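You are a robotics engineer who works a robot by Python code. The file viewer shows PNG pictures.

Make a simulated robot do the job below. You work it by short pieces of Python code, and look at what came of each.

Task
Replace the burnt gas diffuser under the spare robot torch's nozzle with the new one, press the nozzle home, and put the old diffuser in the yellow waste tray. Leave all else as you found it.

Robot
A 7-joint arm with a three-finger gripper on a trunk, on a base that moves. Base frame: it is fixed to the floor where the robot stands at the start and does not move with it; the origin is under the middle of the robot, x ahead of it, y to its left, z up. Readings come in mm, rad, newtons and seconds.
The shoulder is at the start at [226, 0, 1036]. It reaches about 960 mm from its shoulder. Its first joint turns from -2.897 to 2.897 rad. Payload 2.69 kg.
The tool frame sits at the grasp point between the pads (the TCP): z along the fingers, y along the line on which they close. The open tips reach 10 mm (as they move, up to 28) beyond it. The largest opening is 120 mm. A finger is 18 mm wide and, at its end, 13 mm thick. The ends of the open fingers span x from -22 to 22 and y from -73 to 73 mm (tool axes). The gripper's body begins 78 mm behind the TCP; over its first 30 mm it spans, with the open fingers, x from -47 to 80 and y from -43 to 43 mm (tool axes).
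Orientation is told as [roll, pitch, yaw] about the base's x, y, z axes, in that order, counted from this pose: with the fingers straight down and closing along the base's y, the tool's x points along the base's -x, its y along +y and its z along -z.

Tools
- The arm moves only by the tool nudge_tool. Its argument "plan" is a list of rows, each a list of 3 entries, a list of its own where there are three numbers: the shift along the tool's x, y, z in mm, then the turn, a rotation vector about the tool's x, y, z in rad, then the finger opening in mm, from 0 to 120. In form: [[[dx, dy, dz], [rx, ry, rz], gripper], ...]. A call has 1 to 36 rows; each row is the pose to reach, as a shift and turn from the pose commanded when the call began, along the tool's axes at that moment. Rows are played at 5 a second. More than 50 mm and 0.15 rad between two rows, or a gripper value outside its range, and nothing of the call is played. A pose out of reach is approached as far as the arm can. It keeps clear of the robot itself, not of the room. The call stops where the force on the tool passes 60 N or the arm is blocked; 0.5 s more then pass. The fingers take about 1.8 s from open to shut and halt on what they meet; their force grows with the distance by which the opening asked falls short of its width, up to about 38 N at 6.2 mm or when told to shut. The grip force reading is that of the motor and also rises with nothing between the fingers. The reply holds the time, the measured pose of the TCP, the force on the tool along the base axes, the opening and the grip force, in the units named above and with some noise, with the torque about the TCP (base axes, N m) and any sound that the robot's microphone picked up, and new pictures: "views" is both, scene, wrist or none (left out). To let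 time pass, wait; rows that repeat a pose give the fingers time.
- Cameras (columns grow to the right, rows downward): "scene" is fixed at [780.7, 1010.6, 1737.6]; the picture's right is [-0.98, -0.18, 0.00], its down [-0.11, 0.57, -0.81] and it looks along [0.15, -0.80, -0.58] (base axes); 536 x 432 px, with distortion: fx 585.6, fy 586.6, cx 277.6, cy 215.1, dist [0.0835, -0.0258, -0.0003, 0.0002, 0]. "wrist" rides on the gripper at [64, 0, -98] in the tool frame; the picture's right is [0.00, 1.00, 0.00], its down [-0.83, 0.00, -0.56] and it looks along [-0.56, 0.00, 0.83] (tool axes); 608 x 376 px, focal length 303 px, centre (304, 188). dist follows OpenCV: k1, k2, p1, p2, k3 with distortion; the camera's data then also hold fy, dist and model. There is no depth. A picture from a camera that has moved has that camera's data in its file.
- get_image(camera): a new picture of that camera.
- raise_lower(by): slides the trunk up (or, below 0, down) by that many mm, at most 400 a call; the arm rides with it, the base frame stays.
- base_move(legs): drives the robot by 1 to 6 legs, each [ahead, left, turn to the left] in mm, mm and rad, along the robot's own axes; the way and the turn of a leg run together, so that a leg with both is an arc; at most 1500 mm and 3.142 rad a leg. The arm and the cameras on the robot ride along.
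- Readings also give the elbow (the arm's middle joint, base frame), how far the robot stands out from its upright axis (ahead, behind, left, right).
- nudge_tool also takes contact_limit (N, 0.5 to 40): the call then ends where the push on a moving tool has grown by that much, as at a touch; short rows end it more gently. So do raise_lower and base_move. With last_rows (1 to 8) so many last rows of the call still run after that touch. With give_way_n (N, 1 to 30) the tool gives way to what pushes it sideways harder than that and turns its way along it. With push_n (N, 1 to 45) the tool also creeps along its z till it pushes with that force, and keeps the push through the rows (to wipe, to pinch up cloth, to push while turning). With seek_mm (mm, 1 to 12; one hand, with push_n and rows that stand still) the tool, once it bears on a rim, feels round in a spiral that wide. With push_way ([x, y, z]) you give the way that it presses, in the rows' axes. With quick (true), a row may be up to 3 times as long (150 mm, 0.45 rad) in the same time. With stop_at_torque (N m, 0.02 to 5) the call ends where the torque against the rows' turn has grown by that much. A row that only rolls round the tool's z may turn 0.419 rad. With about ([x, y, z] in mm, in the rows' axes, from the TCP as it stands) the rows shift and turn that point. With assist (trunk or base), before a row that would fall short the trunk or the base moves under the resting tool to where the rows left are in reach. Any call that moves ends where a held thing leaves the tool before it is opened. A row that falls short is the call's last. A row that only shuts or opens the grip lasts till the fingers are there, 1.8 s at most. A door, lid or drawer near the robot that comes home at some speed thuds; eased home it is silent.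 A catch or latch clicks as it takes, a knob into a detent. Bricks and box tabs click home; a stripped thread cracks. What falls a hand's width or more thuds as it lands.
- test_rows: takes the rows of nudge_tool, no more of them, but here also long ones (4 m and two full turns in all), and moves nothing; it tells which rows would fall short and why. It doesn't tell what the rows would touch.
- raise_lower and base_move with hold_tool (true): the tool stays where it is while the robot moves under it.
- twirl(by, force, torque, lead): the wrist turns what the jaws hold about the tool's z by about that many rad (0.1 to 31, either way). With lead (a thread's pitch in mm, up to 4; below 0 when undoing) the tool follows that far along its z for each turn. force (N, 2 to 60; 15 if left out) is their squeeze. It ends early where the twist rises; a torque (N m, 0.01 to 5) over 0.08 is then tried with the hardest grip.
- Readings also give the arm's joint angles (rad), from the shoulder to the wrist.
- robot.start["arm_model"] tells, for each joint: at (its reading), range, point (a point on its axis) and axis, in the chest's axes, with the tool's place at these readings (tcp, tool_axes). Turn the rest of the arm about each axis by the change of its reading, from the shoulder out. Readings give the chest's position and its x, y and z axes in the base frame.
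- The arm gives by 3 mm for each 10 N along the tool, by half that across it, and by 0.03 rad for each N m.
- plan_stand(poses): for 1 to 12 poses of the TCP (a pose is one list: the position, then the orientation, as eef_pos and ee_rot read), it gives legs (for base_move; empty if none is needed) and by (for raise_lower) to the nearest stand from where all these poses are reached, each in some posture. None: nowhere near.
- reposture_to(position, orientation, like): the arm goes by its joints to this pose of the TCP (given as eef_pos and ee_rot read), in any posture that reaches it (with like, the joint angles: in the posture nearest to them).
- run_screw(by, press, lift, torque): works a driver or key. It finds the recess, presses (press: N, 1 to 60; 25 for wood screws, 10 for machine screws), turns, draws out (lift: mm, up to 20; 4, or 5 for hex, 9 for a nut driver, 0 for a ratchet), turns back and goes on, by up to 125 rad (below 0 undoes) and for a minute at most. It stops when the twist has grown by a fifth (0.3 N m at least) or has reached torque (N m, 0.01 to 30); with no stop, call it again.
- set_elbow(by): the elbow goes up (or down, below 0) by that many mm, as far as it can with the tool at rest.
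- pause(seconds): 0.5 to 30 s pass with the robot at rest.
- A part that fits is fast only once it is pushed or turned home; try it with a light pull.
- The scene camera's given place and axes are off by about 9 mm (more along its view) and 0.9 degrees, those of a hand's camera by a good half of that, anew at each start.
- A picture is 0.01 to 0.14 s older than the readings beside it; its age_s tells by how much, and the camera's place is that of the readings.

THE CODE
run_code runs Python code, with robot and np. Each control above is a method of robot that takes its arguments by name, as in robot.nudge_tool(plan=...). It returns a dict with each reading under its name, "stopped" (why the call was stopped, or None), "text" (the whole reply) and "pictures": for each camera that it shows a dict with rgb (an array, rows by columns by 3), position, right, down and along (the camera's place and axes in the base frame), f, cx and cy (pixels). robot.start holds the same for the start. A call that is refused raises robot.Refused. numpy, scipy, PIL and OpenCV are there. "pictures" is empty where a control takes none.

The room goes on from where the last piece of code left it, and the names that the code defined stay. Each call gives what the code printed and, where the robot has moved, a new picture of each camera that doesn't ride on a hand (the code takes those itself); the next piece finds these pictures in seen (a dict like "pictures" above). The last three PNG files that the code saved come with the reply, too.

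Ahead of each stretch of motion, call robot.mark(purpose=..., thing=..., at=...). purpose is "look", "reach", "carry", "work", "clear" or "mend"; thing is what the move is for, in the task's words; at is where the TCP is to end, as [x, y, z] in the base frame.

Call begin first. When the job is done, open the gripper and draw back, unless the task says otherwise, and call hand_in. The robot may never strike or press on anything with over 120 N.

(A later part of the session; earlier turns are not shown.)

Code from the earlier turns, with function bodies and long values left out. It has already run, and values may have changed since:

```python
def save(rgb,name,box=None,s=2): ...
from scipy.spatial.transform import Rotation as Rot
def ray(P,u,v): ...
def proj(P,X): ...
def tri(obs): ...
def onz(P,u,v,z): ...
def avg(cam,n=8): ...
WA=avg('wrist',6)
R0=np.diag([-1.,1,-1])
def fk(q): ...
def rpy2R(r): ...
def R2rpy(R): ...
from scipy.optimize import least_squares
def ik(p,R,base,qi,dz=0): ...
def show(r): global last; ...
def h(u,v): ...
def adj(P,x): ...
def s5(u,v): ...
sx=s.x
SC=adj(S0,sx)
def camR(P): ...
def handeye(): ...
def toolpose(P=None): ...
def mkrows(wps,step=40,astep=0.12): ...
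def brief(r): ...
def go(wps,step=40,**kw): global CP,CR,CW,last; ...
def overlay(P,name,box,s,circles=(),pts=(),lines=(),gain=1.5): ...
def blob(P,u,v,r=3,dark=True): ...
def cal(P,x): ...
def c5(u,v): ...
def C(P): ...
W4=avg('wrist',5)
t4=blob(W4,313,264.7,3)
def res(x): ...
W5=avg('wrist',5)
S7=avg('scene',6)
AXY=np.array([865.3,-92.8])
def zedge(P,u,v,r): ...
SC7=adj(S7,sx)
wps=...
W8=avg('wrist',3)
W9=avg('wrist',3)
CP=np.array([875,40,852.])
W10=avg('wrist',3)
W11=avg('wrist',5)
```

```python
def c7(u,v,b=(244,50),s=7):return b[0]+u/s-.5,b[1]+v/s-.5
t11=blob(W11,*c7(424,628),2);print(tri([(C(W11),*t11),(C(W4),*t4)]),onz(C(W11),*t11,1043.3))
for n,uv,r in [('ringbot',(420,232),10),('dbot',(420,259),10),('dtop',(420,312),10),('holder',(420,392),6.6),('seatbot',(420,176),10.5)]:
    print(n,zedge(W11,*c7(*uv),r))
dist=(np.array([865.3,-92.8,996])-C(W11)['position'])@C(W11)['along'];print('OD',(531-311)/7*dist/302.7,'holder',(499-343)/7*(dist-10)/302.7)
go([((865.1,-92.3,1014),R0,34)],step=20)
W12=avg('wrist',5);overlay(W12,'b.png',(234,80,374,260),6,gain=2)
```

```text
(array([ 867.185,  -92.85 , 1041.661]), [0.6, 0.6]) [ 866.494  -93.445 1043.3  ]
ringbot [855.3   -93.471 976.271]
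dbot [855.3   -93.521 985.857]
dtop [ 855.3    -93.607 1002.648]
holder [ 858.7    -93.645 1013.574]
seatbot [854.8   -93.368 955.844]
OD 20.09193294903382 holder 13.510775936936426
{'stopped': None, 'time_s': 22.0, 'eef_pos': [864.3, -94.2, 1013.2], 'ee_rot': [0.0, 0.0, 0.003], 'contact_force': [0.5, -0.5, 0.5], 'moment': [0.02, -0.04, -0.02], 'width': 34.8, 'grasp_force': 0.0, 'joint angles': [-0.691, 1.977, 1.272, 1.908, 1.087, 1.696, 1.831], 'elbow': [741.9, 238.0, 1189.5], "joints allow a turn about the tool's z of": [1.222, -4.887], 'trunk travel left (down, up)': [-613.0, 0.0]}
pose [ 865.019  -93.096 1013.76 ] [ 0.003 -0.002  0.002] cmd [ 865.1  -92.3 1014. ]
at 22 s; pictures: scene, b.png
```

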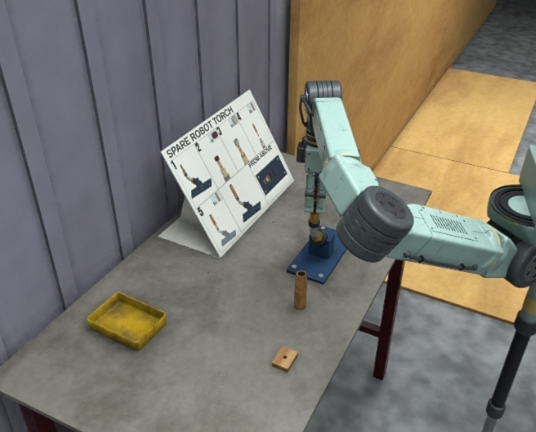

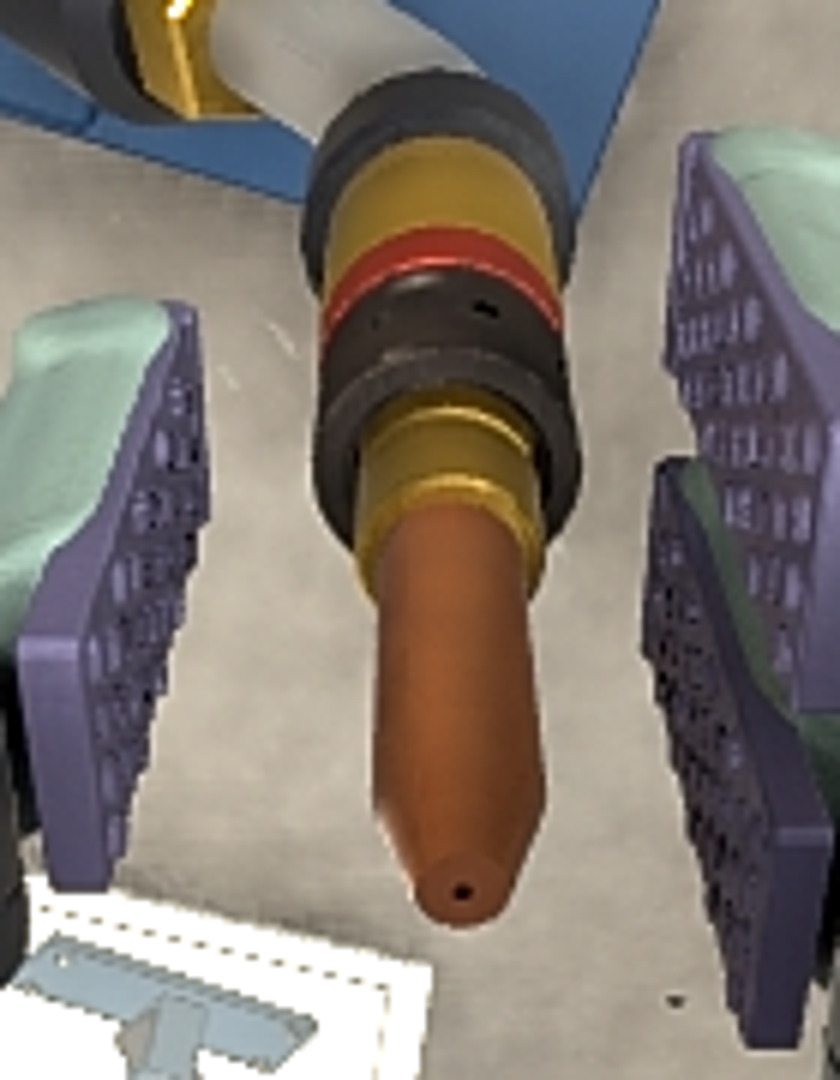

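```python
def c6(u,v):return c7(u,v,(234,80),6)
def intool(P,X):
    p,R=toolpose(P);return R.T@(X-p)
t12=blob(W12,*c6(462,891),3);X=onz(C(W12),*t12,1043.3);print(t12,X,intool(W12,X),tri([(C(W11),*t11),(C(W12),*t12)]))
for n,uv,r in [('ringbot',(443,226),10),('dbot',(443,268),9.8),('dtop',(446,348),10),('holder',(450,474),6.6),('seatbot',(441,137),10.5)]:
    X=zedge(W12,*c6(*uv),r);print(n,X,intool(W12,X))
S12=avg('scene',8);overlay(S12,'a.png',(295,180,335,235),16,gain=1.4)
overlay(S7,'b.png',(295,180,335,235),16,gain=1.4)
```

```text
(np.float64(310.71471237501623), np.float64(228.35735618750812)) [ 864.101  -92.193 1043.3  ] [  0.863   1.004 -29.538] (array([ 868.855,  -92.676, 1037.942]), [0.7, 0.7])
ringbot [855.3   -92.012 971.126] [ 9.793  0.961 42.62 ]
dbot [855.5   -92.169 979.749] [ 9.578  0.834 33.997]
dtop [855.3   -92.244 995.281] [ 9.75   0.811 18.465]
holder [ 858.7    -92.184 1007.794] [6.328 0.906 5.958]
seatbot [854.8   -91.807 949.669] [10.33   1.096 64.077]
at 22 s; pictures: a.png, b.png
```

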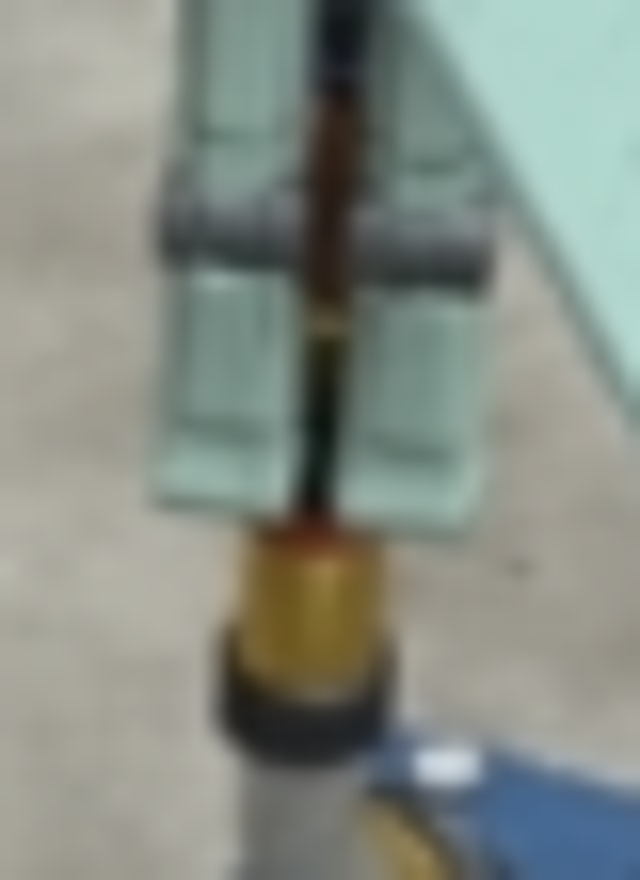

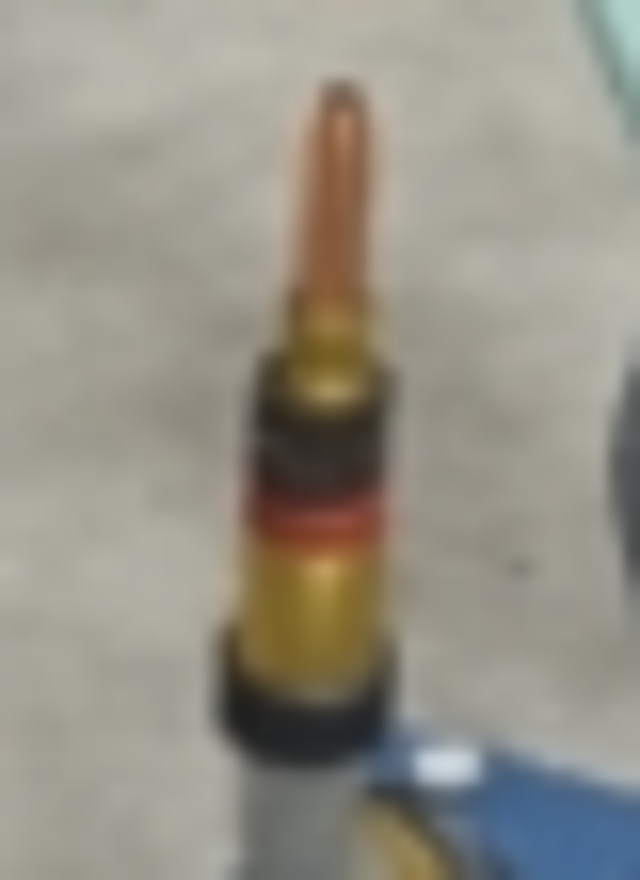

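```python
p=np.array([865.0,-92.1,1012.5])
go([(p,R0,26),(p,R0,16),(p,R0,16),(p,R0,16)])
W13=avg('wrist',5);overlay(W13,'b.png',(234,80,374,260),6,gain=2)
```

```text
{'stopped': None, 'time_s': 23.3, 'eef_pos': [865.1, -93.0, 1013.5], 'ee_rot': [0.002, -0.001, 0.005], 'contact_force': [2.3, 1.2, 0.5], 'mean force': [1.87, 1.38, -0.01], 'moment': [0.05, -0.04, -0.01], 'width': 19.6, 'grasp_force': 17.5, 'joint angles': [-0.695, 1.977, 1.272, 1.913, 1.089, 1.695, 1.827], 'elbow': [740.7, 239.6, 1188.0], "joints allow a turn about the tool's z of": [1.222, -4.887], 'trunk travel left (down, up)': [-613.0, 0.0]}
pose [ 865.292  -92.931 1013.209] [ 0.004 -0.003  0.002] cmd [ 865.   -92.1 1012.5]
at 23 s; pictures: scene, b.png
```

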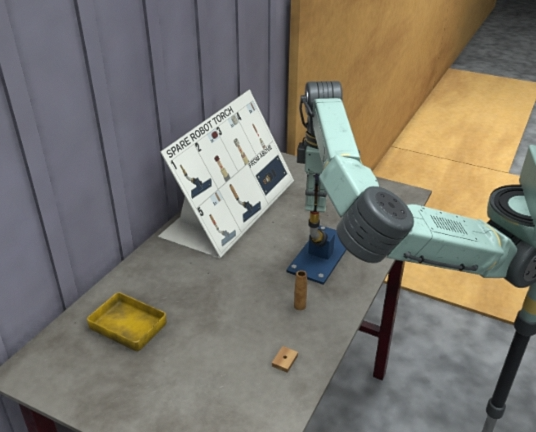

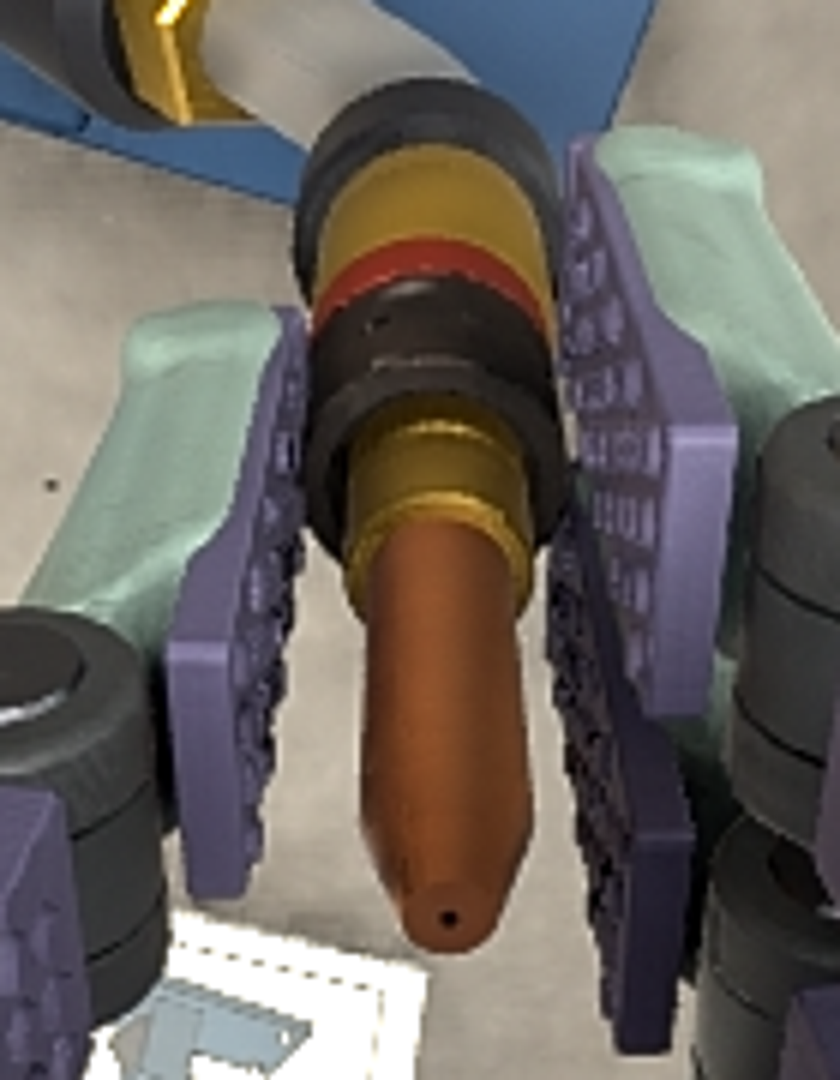

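```python
DP=CP.copy()
robot.mark(purpose='work',thing='burnt gas diffuser',at=[865,-92,1092])
go([(DP+[0.3,0,30],R0,16)],step=5,contact_limit=15)
W14=avg('wrist',5);overlay(W14,'b.png',(234,70,374,230),6,gain=2)
```

```text
{'stopped': None, 'time_s': 25.2, 'eef_pos': [865.1, -92.7, 1042.1], 'ee_rot': [0.0, 0.0, 0.005], 'contact_force': [-0.1, -0.9, -0.2], 'moment': [-0.02, -0.01, -0.02], 'width': 19.6, 'grasp_force': 17.5, 'joint angles': [-0.688, 2.007, 1.23, 1.859, 1.051, 1.744, 1.845], 'elbow': [739.2, 239.1, 1199.4], "joints allow a turn about the tool's z of": [1.222, -4.887], 'trunk travel left (down, up)': [-613.0, 0.0]}
pose [ 865.228  -92.808 1042.234] [0.003 0.    0.003] cmd [ 865.3  -92.1 1042.5]
at 25 s; pictures: scene, b.png
```

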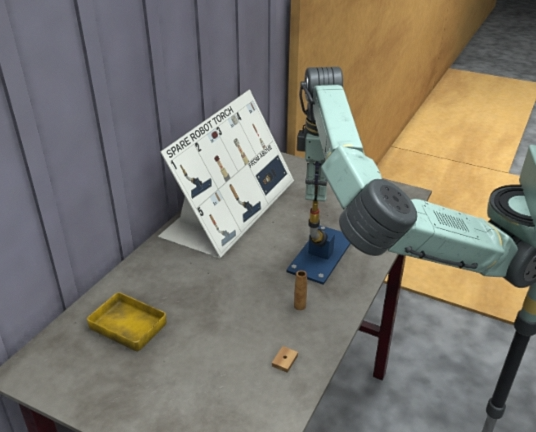

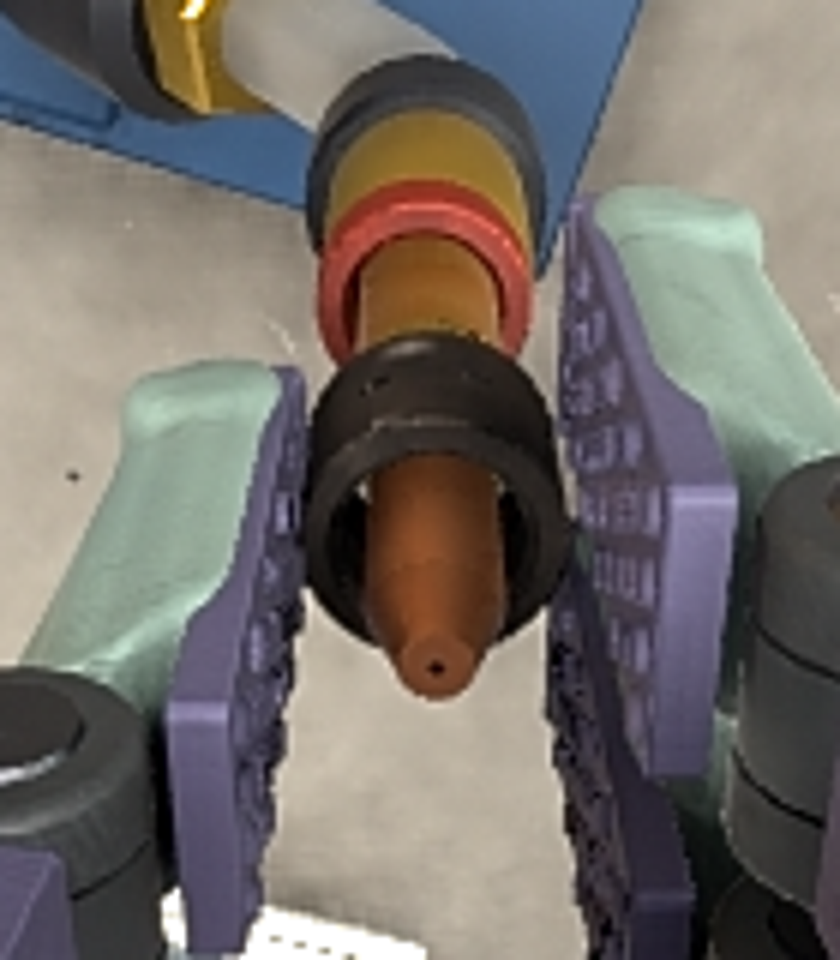

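```python
tc=np.array([onz(SC,u,v,825) for u,v in [(87,319),(118,293),(167,315),(138,343)]]);print(tc,tc.mean(0))
def RT(pitch,yaw):return Rot.from_euler('y',pitch).as_matrix()@Rot.from_euler('z',yaw).as_matrix()@R0
wps=[((890,-70,1098),RT(-0.02,0.03),16),((1080,80,1040),RT(-0.17,0.25),16),((1180,155,950),RT(-0.28,0.38),16),((1208,172,895),RT(-0.3,0.4),16)]
t=robot.test_rows(plan=mkrows([(DP+[0.3,0,78],R0,16,12)]+wps)[0])['text'];print(t)
if 'every row' in t:
    go([(DP+[0.3,0,78],R0,16,12)])
    W15=avg('wrist',5);overlay(W15,'b.png',(234,50,374,210),5,gain=2)
    robot.mark(purpose='carry',thing='burnt gas diffuser',at=[1214,172,840])
    go(wps)
    W16=avg('wrist',3);save(W16['rgb'],'a.png')
```

```text
[[1313.521  190.214  825.   ]
 [1281.158  102.3    825.   ]
 [1151.361  148.835  825.   ]
 [1183.306  235.649  825.   ]] [1232.337  169.249  825.   ]
every row is in reach
{'stopped': None, 'time_s': 26.5, 'eef_pos': [863.7, -91.7, 1089.8], 'ee_rot': [0.0, 0.0, 0.005], 'contact_force': [-0.3, -0.2, 0.2], 'moment': [0.05, -0.02, -0.01], 'width': 19.6, 'grasp_force': 17.5, 'joint angles': [-0.674, 2.058, 1.168, 1.766, 0.997, 1.822, 1.869], 'elbow': [732.8, 227.2, 1219.2], "joints allow a turn about the tool's z of": [1.222, -4.887], 'trunk travel left (down, up)': [-613.0, 0.0]}
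pose [ 864.75   -90.405 1090.415] [ 0.003 -0.001  0.004] cmd [ 865.3  -92.1 1090.5]
{'stopped': None, 'time_s': 30.4, 'eef_pos': [1208.7, 171.6, 893.8], 'ee_rot': [-0.119, -0.275, 0.422], 'contact_force': [0.7, -0.3, -0.4], 'moment': [0.02, 0.0, -0.02], 'width': 19.6, 'grasp_force': 17.9, 'joint angles': [-0.609, 1.689, 1.538, 0.881, 1.587, 1.382, 2.456], 'elbow': [785.7, 231.8, 1081.8], "joints allow a turn about the tool's z of": [0.524, -5.411], 'trunk travel left (down, up)': [-613.0, 0.0]}
pose [1207.247  172.491  894.546] [-0.117 -0.278  0.421] cmd [1208.  172.  895.]
at 30 s; pictures: scene, b.png, a.png
```

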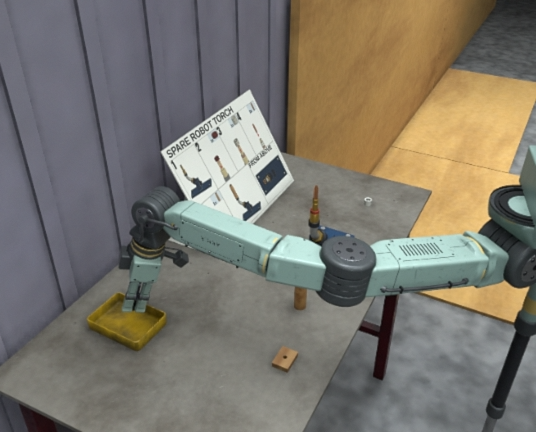

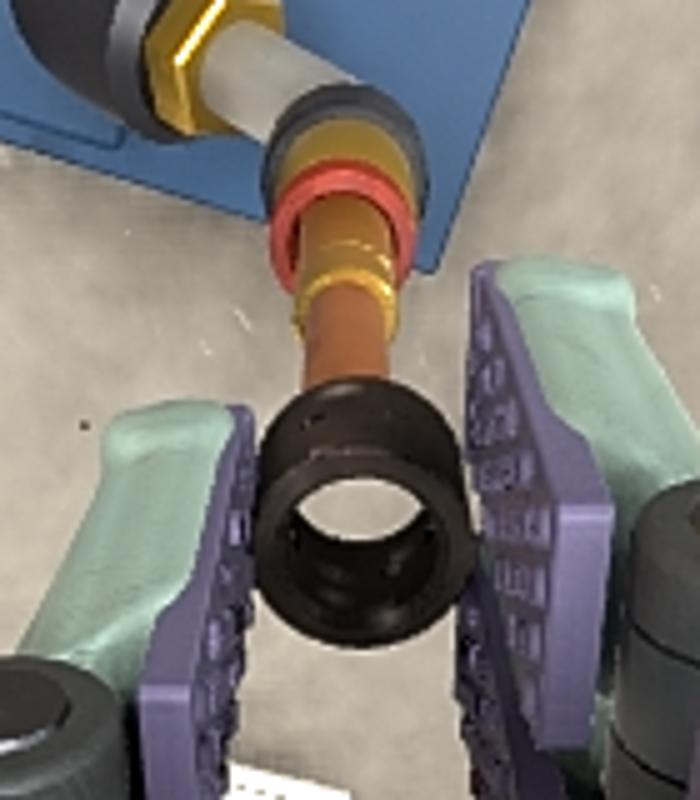

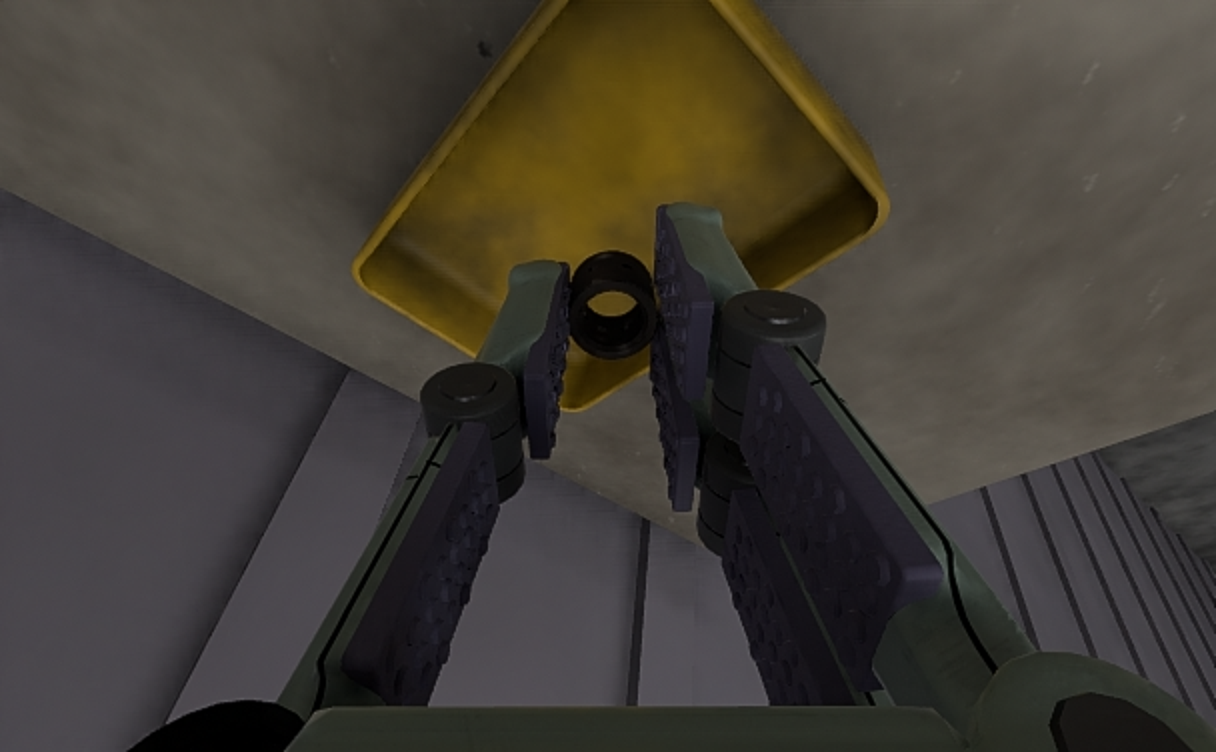

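```python
cs=np.array([onz(C(W16),*h(*uv),825) for uv in [(355,268),(888,205),(572,412)]]);print(cs,(cs[0]+cs[1])/2)
Rt=RT(-0.3,0.4)
go([((1213,171,855),Rt,16,20)])
go([((1213,171,840),Rt,16,4)],contact_limit=3)
robot.mark(purpose='clear',thing='burnt gas diffuser',at=[1195,165,910])
go([(CP,Rt,24),(CP,Rt,32),(CP+[-3,0,12],Rt,36),((1195,165,910),Rt,40)])
W17=avg('wrist',3);save(W17['rgb'],'a.png')
```

```text
[[1281.566  102.197  825.   ]
 [1186.94   236.973  825.   ]
 [1318.723  193.292  825.   ]] [1234.253  169.585  825.   ]
{'stopped': None, 'time_s': 31.9, 'eef_pos': [1210.9, 171.5, 853.8], 'ee_rot': [-0.119, -0.275, 0.422], 'contact_force': [0.1, -0.8, 0.3], 'moment': [0.03, 0.02, -0.03], 'width': 19.6, 'grasp_force': 17.6, 'joint angles': [-0.604, 1.637, 1.566, 0.876, 1.609, 1.328, 2.454], 'elbow': [786.6, 232.1, 1061.5], "joints allow a turn about the tool's z of": [0.524, -5.411], 'trunk travel left (down, up)': [-613.0, 0.0]}
pose [1211.836  171.697  854.584] [-0.118 -0.279  0.422] cmd [1213.  171.  855.]
{'stopped': None, 'time_s': 33.1, 'eef_pos': [1212.3, 170.4, 841.3], 'ee_rot': [-0.119, -0.275, 0.422], 'contact_force': [0.0, 0.2, -0.7], 'moment': [-0.01, 0.0, 0.02], 'width': 19.6, 'grasp_force': 18.1, 'joint angles': [-0.604, 1.62, 1.574, 0.878, 1.62, 1.309, 2.45], 'elbow': [785.5, 235.4, 1051.4], "joints allow a turn about the tool's z of": [0.524, -5.411], 'trunk travel left (down, up)': [-613.0, 0.0]}
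pose [1211.473  168.993  839.99 ] [-0.119 -0.279  0.422] cmd [1213.  171.  840.]
{'stopped': None, 'time_s': 35.3, 'eef_pos': [1191.7, 167.3, 910.0], 'ee_rot': [-0.119, -0.282, 0.423], 'contact_force': [-0.7, 0.5, 0.0], 'moment': [0.01, -0.01, -0.06], 'width': 41.1, 'grasp_force': 0.0, 'joint angles': [-0.66, 1.717, 1.531, 0.983, 1.574, 1.4, 2.4], 'elbow': [773.6, 250.8, 1091.2], "joints allow a turn about the tool's z of": [0.524, -5.411], 'trunk travel left (down, up)': [-613.0, 0.0]}
pose [1193.284  166.924  910.026] [-0.119 -0.28   0.422] cmd [1195.  165.  910.]
at 35 s; pictures: scene, a.png
```

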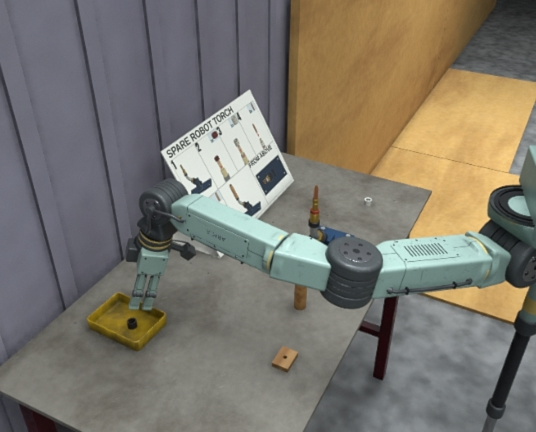

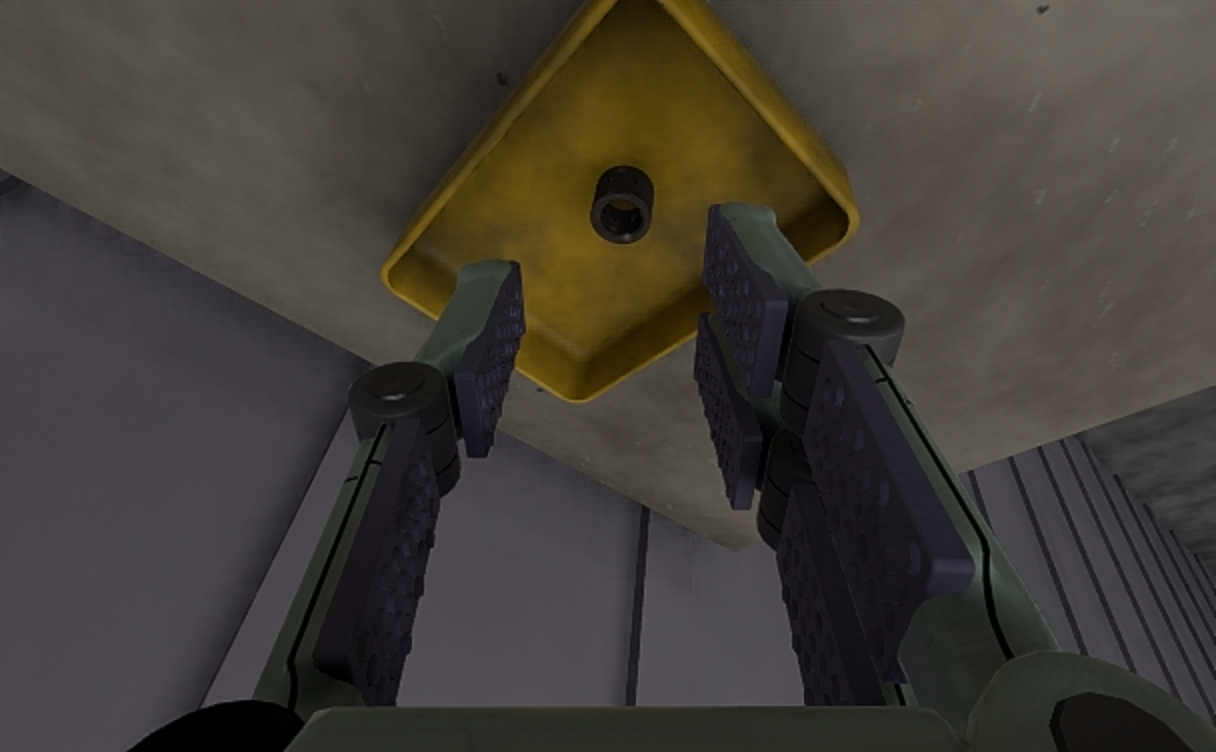

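```python
print(onz(C(WA),321.7,180,817))
robot.mark(purpose='reach',thing='new gas diffuser',at=[742,-409,835])
wps=[((1130,115,1000),RT(-0.22,0.3),40),((1040,20,1065),RT(-0.1,0.15),40),((950,-100,1085),R0,40),((860,-240,1075),R0,40),((780,-360,1040),R0,40),((748,-402,995),R0,40)]
t=robot.test_rows(plan=mkrows(wps,45)[0])['text'];print(t)
if 'every row' in t:
    go(wps,step=45)
    W18=avg('wrist',3);save(W18['rgb'],'a.png')
    q,e,pts=ik((742,-409,835),R0,(243,59,0),np.array(last['joint angles']));print(q,pts[3])
```

```text
[ 742.816 -409.025  817.   ]
every row is in reach
{'stopped': None, 'time_s': 39.9, 'eef_pos': [748.0, -401.7, 996.5], 'ee_rot': [-0.004, 0.001, 0.001], 'contact_force': [-1.1, -0.5, 0.3], 'moment': [0.0, 0.0, 0.04], 'width': 41.1, 'grasp_force': 0.0, 'joint angles': [0.209, 1.984, 1.492, 1.515, 1.161, 1.665, 1.379], 'elbow': [784.5, -42.7, 1184.4], "joints allow a turn about the tool's z of": [1.571, -4.363], 'trunk travel left (down, up)': [-613.0, 0.0]}
pose [ 748.109 -402.145  996.753] [-0.    -0.002  0.002] cmd [ 748. -402.  995.]
[0.223 1.74  1.642 1.64  1.407 1.489 1.291] [ 807.698  -54.051 1094.006]
at 40 s; pictures: scene, a.png
```

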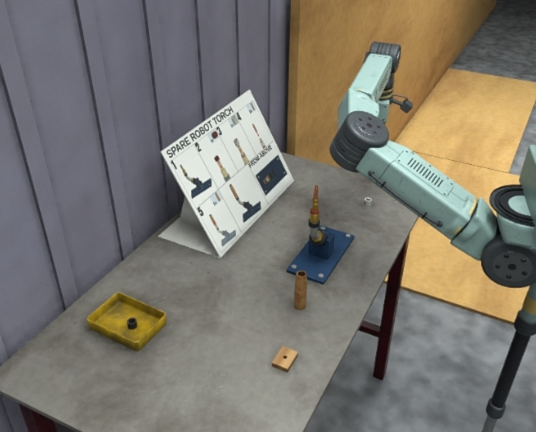

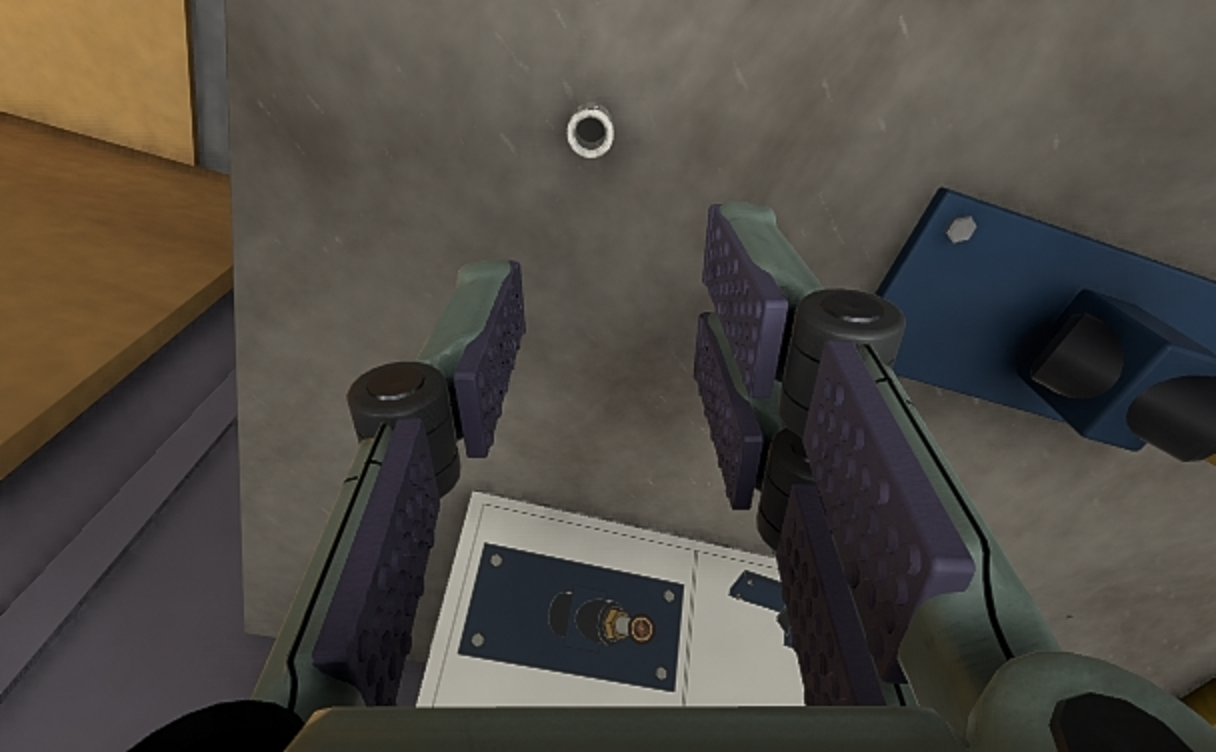

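```python
print(onz(C(W18),*h(590.5,132),817),tri([(C(W18),*h(590.5,132)),(C(WA),321.7,180)]))
r=robot.set_elbow(by=45);brief(r)
go([((742,-409,900),R0,36),((742,-409,870),R0,34)],step=35)
W19=avg('wrist',5);overlay(W19,'b.png',(234,60,374,220),6,gain=1.5)
```

```text
[ 742.487 -409.92   817.   ] (array([ 742.131, -409.507,  818.274]), [0.4, 0.4])
{'stopped': None, 'time_s': 40.8, 'eef_pos': [748.0, -401.7, 996.8], 'ee_rot': [-0.006, 0.001, 0.001], 'contact_force': [-0.2, 0.0, 0.4], 'moment': [0.02, -0.01, -0.01], 'width': 41.1, 'grasp_force': 0.1, 'joint angles': [0.211, 2.161, 1.677, 1.513, 0.974, 1.511, 1.464], 'elbow': [756.8, -40.6, 1232.2], 'trunk travel left (down, up)': [-613.0, 0.0]}
{'stopped': None, 'time_s': 42.1, 'eef_pos': [743.2, -410.5, 870.8], 'ee_rot': [-0.002, 0.002, 0.001], 'contact_force': [-0.1, -0.3, -0.6], 'moment': [-0.04, -0.02, -0.01], 'width': 33.9, 'grasp_force': 0.0, 'joint angles': [0.229, 1.868, 1.677, 1.623, 1.278, 1.454, 1.323], 'elbow': [798.7, -53.2, 1139.1], "joints allow a turn about the tool's z of": [1.745, -4.363], 'trunk travel left (down, up)': [-613.0, 0.0]}
pose [ 741.293 -408.975  870.71 ] [-0.     0.001  0.003] cmd [ 742. -409.  870.]
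at 42 s; pictures: scene, b.png
```

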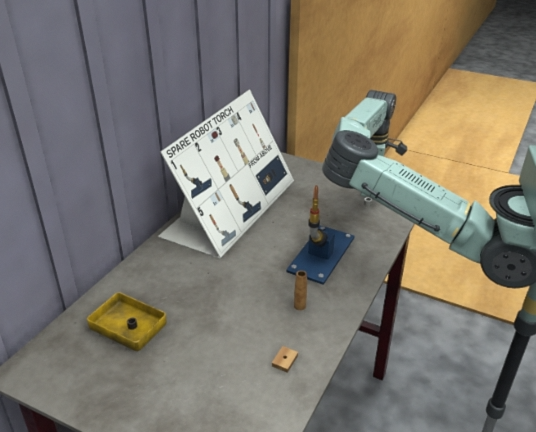

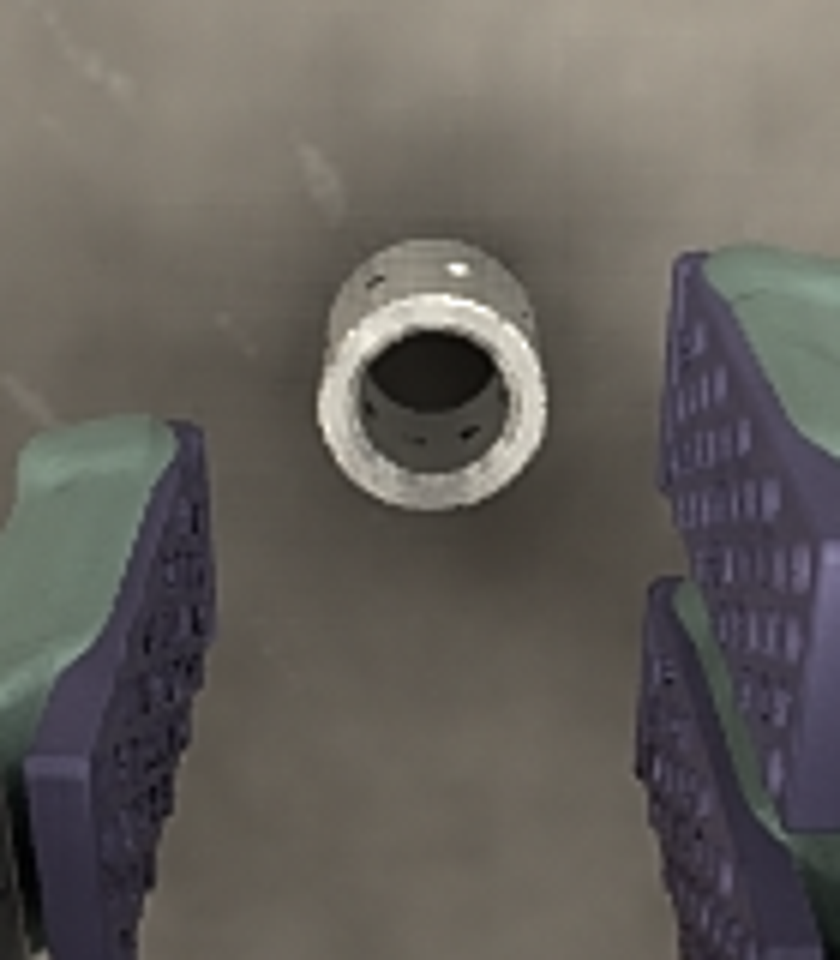

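```python
def ringpos(P,l,r,t,b,rad=10.0):
    # extremes of a level circle in the picture -> its centre in tool axes
    p,R=toolpose(P);Q=C(P);a=np.linspace(0,2*np.pi,180)
    def f(x):
        uv=np.array([proj(Q,p+R@(x+rad*np.array([np.cos(k),np.sin(k),0]))) for k in a])
        return [uv[:,0].min()-l,uv[:,0].max()-r,uv[:,1].min()-t,uv[:,1].max()-b]
    s=least_squares(f,[0,0,20.]);return s.x,s.fun
def ext(l,r,t,b,o,s):return o[0]+l/s-.5,o[0]+r/s-.5,o[1]+t/s-.5,o[1]+b/s-.5
print('old',ringpos(W15,*ext(254,475,448,648,(234,50),5)))
x,f=ringpos(W19,*ext(318,547,293,511,(234,60),6));print('new',x,f)
X=onz(C(W19),305.6,126.7,817.3);print(X,intool(W19,X))
go([((742.3,-409.3,834.5),R0,32)],step=12)
W20=avg('wrist',5);overlay(W20,'b.png',(234,70,374,230),6,gain=1.5)
```

```text
old (array([-1.659,  0.318, 19.733]), array([-0.206,  0.206,  0.224, -0.243]))
new [ 2.041  0.222 48.98 ] [-0.061  0.061  0.062 -0.066]
[ 740.778 -408.696  817.3  ] [ 0.487  0.291 53.41 ]
{'stopped': None, 'time_s': 43.0, 'eef_pos': [743.9, -410.0, 836.3], 'ee_rot': [-0.002, 0.002, 0.001], 'contact_force': [-0.3, -0.3, 0.2], 'moment': [0.0, -0.01, 0.01], 'width': 31.0, 'grasp_force': 0.0, 'joint angles': [0.234, 1.824, 1.723, 1.635, 1.323, 1.407, 1.311], 'elbow': [801.9, -55.1, 1119.7], "joints allow a turn about the tool's z of": [1.571, -4.363], 'trunk travel left (down, up)': [-613.0, 0.0]}
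pose [ 744.082 -409.829  836.203] [0.001 0.001 0.003] cmd [ 742.3 -409.3  834.5]
at 43 s; pictures: scene, b.png
```

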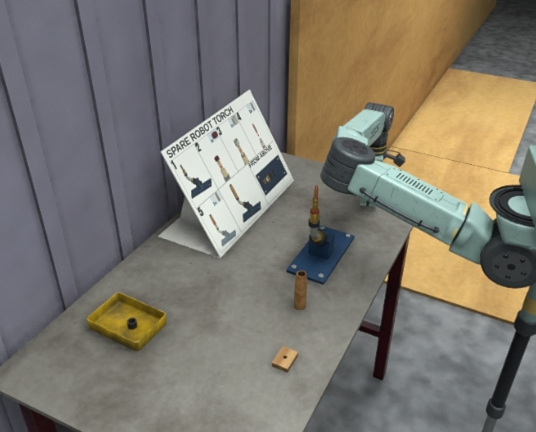

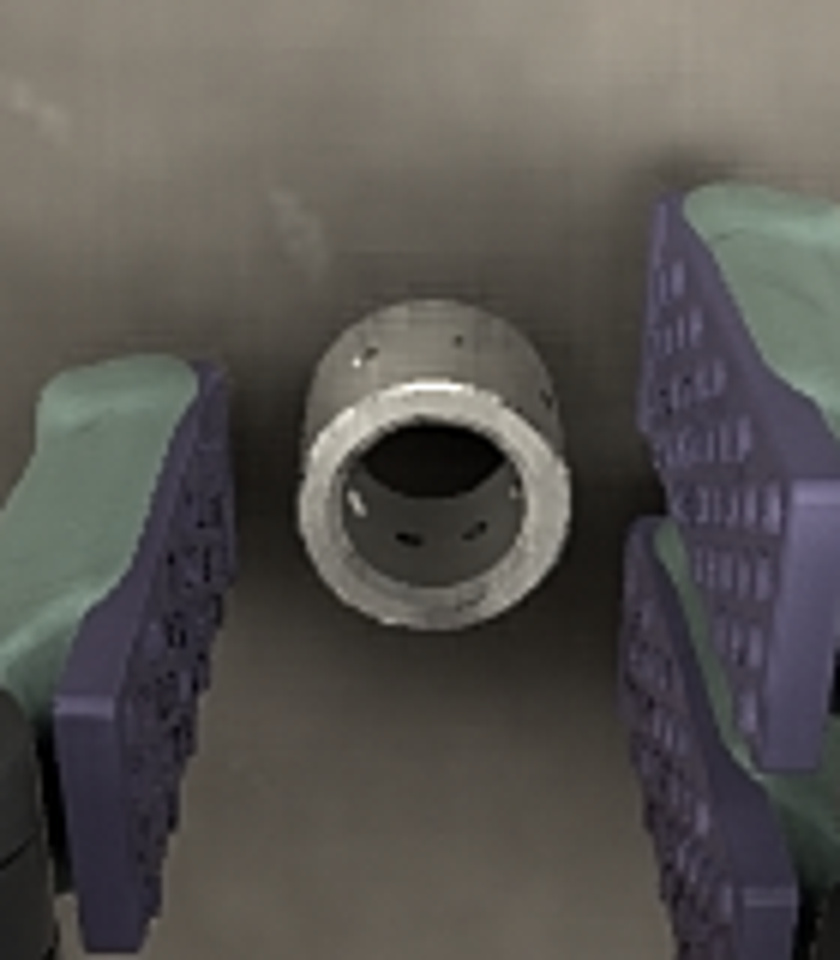

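```python
print(ringpos(W20,*ext(299,571,380,630,(234,70),6)))
p=CP+np.array([-1.3,0.1,-1.0])
go([(p,R0,27),(p,R0,23),(p,R0,16),(p,R0,16)])
W21=avg('wrist',5);overlay(W21,'b.png',(234,70,374,230),6,gain=1.5)
```

```text
(array([ 2.042,  0.082, 17.77 ]), array([-0.26 ,  0.26 ,  0.278, -0.303]))
{'stopped': None, 'time_s': 44.3, 'eef_pos': [742.1, -409.4, 835.6], 'ee_rot': [-0.002, 0.002, 0.001], 'contact_force': [0.2, 1.0, -0.3], 'mean force': [-0.04, -0.1, 0.17], 'moment': [0.02, 0.01, 0.01], 'width': 19.1, 'grasp_force': 17.2, 'joint angles': [0.234, 1.822, 1.724, 1.637, 1.325, 1.405, 1.307], 'elbow': [800.4, -57.5, 1124.2], "joints allow a turn about the tool's z of": [1.571, -4.363], 'trunk travel left (down, up)': [-613.0, 0.0]}
pose [ 743.611 -410.358  834.791] [0.001 0.002 0.003] cmd [ 741.  -409.2  833.5]
at 44 s; pictures: scene, b.png
```

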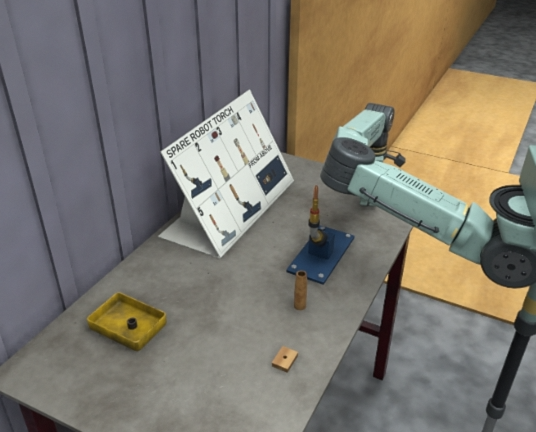

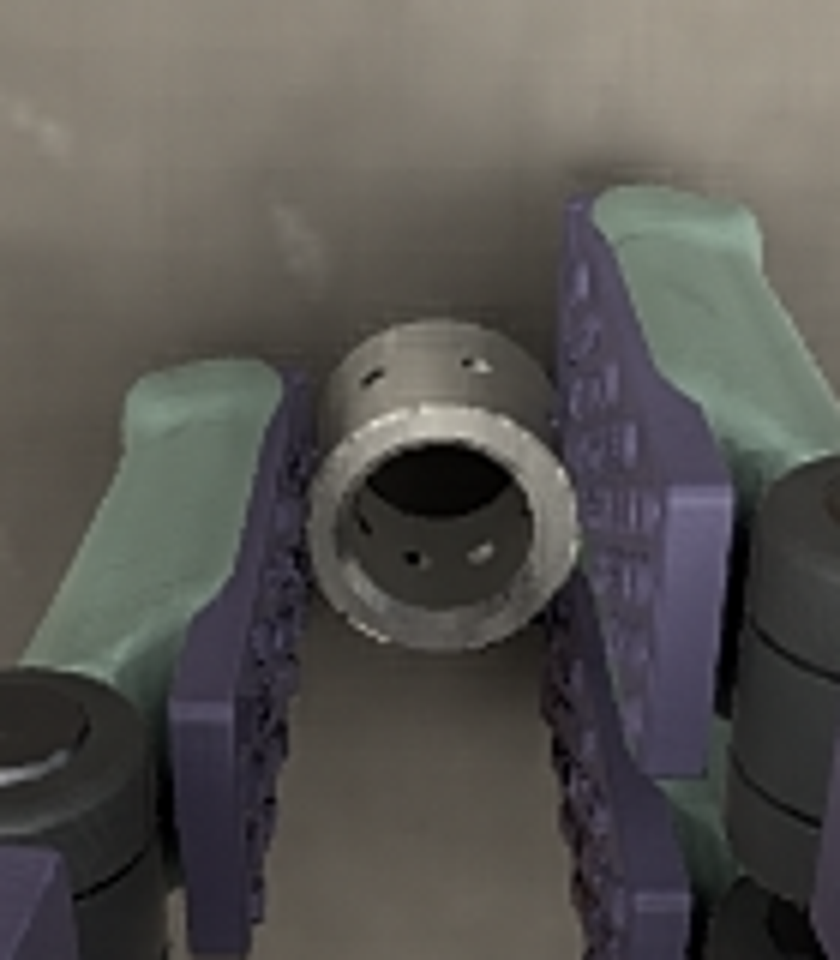

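```python
robot.mark(purpose='carry',thing='new gas diffuser',at=[865,-93,1013])
wps=[(CP+[0,0,20],R0,16,10),((748,-395,920),R0,16),((772,-335,1020),R0,16),((820,-215,1088),R0,16),((856,-118,1096),R0,16),((865.4,-92.6,1091),R0,16,15),((865.4,-92.6,1085),R0,16)]
t=robot.test_rows(plan=mkrows(wps,42)[0])['text'];print(t)
if 'every row' in t:
    go(wps,step=42)
    W22=avg('wrist',5);overlay(W22,'b.png',(234,50,374,210),5,gain=2)
    S22=avg('scene',8);overlay(S22,'a.png',(295,160,335,225),14,gain=1.4)
```

```text
every row is in reach
{'stopped': None, 'time_s': 48.1, 'eef_pos': [864.9, -93.3, 1083.8], 'ee_rot': [-0.002, 0.002, 0.001], 'contact_force': [-1.3, -0.9, 0.0], 'moment': [0.03, -0.02, 0.03], 'width': 19.1, 'grasp_force': 17.3, 'joint angles': [-0.623, 1.96, 1.11, 1.772, 1.068, 1.906, 1.813], 'elbow': [753.0, 225.5, 1189.0], "joints allow a turn about the tool's z of": [1.222, -4.887], 'trunk travel left (down, up)': [-613.0, 0.0]}
pose [ 864.194  -93.616 1085.179] [0.    0.003 0.002] cmd [ 865.4  -92.6 1085. ]
at 48 s; pictures: scene, b.png, a.png
```

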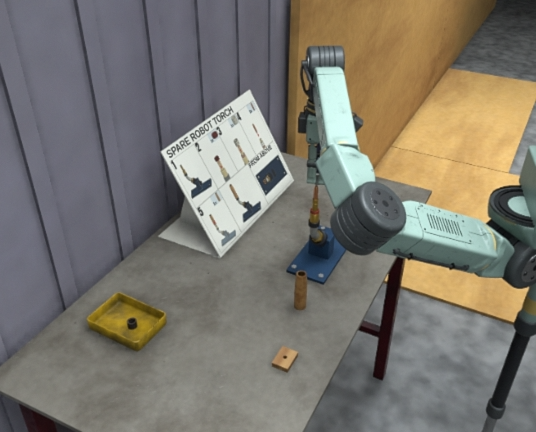

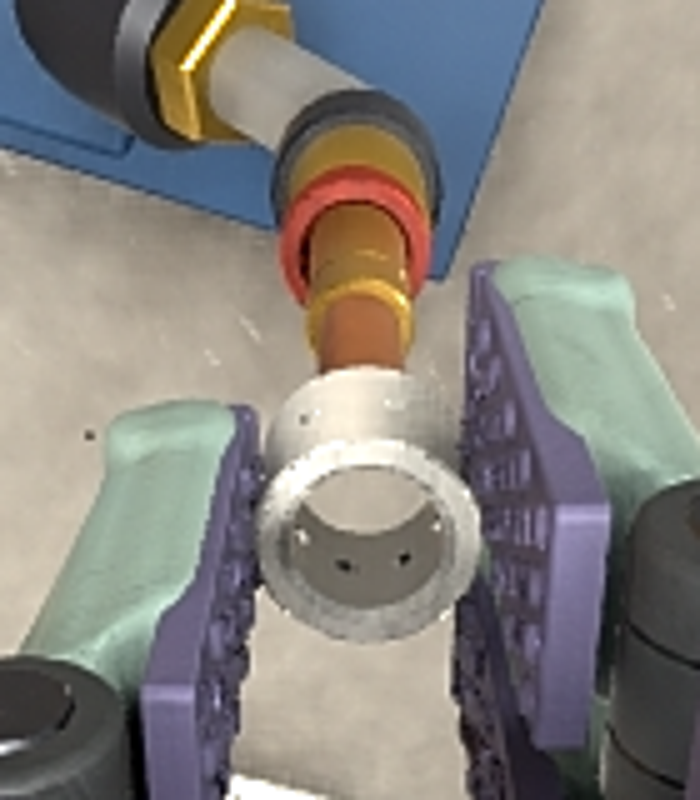

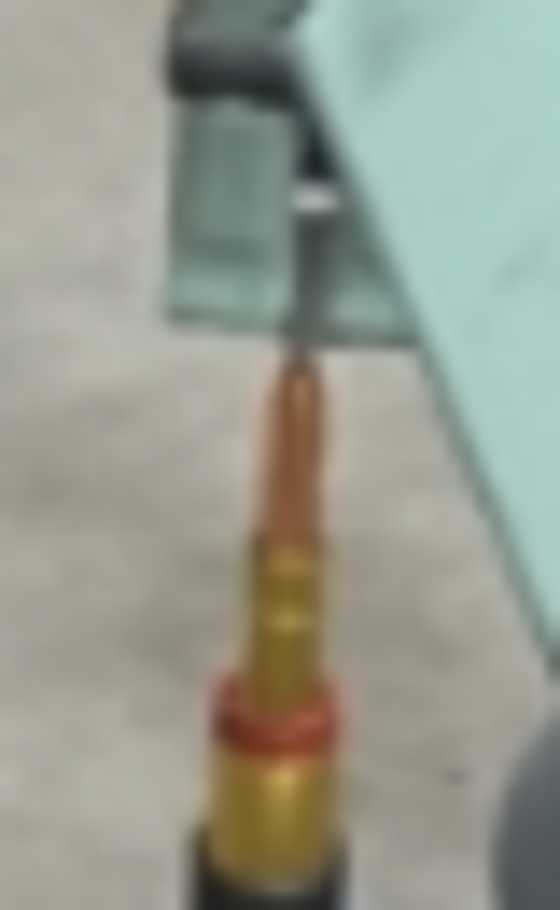

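```python
go([((865.7,-92.5,1045),R0,16)],step=5,contact_limit=4)
W23=avg('wrist',5);overlay(W23,'b.png',(234,70,374,230),6,gain=1.7)
print(blob(W14,306.3,180.6,3),blob(W23,307,178,4))
```

```text
{'stopped': None, 'time_s': 50.3, 'eef_pos': [864.9, -91.5, 1045.0], 'ee_rot': [-0.002, 0.002, 0.001], 'contact_force': [-0.1, 0.3, 0.6], 'moment': [-0.02, 0.0, 0.0], 'width': 19.1, 'grasp_force': 17.6, 'joint angles': [-0.641, 1.902, 1.155, 1.852, 1.119, 1.85, 1.792], 'elbow': [758.5, 232.4, 1164.2], "joints allow a turn about the tool's z of": [1.222, -4.887], 'trunk travel left (down, up)': [-613.0, 0.0]}
pose [ 866.182  -93.161 1045.003] [-0.001  0.001  0.004] cmd [ 865.7  -92.5 1045. ]
(np.float64(306.2389835090565), np.float64(180.93511759935117)) (np.float64(306.4049331963001), np.float64(179.25899280575538))
at 50 s; pictures: scene, b.png
```

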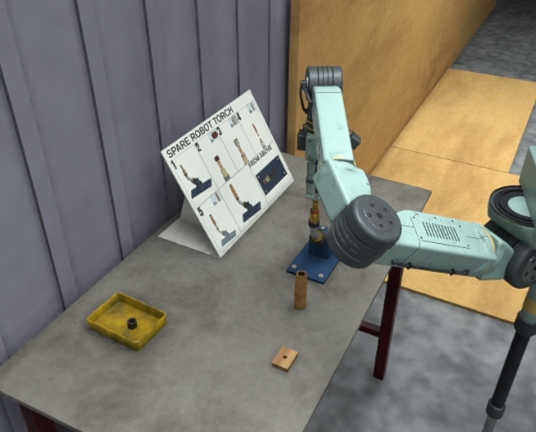

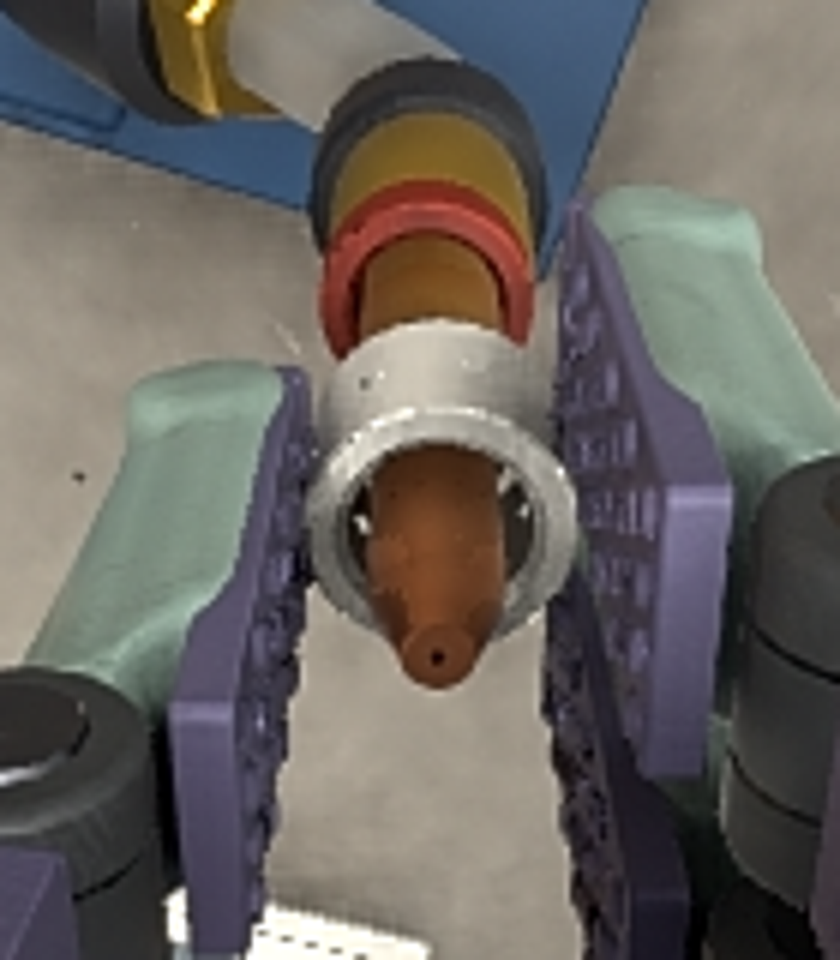

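```python
def ontz(P,u,v,z):
    p,R=toolpose(P);o,d=ray(C(P),u,v);o=R.T@(o-p);d=R.T@d;return o+d*(z-o[2])/d[2]
print('tip',ontz(W23,306.4,179.26,1.7),'ring',ontz(W23,307.3,157.6,17.7))
print('old tip',ontz(W14,306.24,180.94,-1.1),'ring',ontz(W14,306.3,159.6,17.7))
go([((867.2,-92.8,1043),R0,16)],contact_limit=4)
W24=avg('wrist',5);overlay(W24,'b.png',(234,70,374,230),6,gain=1.7)
t=blob(W24,307,179,4);print(t,ontz(W24,*t,-0.3))
```

```text
tip [-0.702  0.08   1.7  ] ring [ 0.565  0.665 17.7  ]
old tip [ 0.264 -0.029 -1.1  ] ring [-0.429  0.229 17.7  ]
{'stopped': None, 'time_s': 50.9, 'eef_pos': [866.8, -94.5, 1041.1], 'ee_rot': [-0.002, 0.002, 0.001], 'contact_force': [0.3, 0.3, 0.1], 'moment': [-0.02, 0.04, 0.01], 'width': 19.1, 'grasp_force': 17.4, 'joint angles': [-0.637, 1.901, 1.161, 1.85, 1.122, 1.848, 1.794], 'elbow': [759.9, 230.9, 1167.4], "joints allow a turn about the tool's z of": [1.222, -4.887], 'trunk travel left (down, up)': [-613.0, 0.0]}
pose [ 866.938  -93.579 1042.374] [0.001 0.001 0.004] cmd [ 867.2  -92.8 1043. ]
(np.float64(306.64825623462445), np.float64(178.25493222709952)) [ 0.997  0.138 -0.3  ]
at 51 s; pictures: scene, b.png
```

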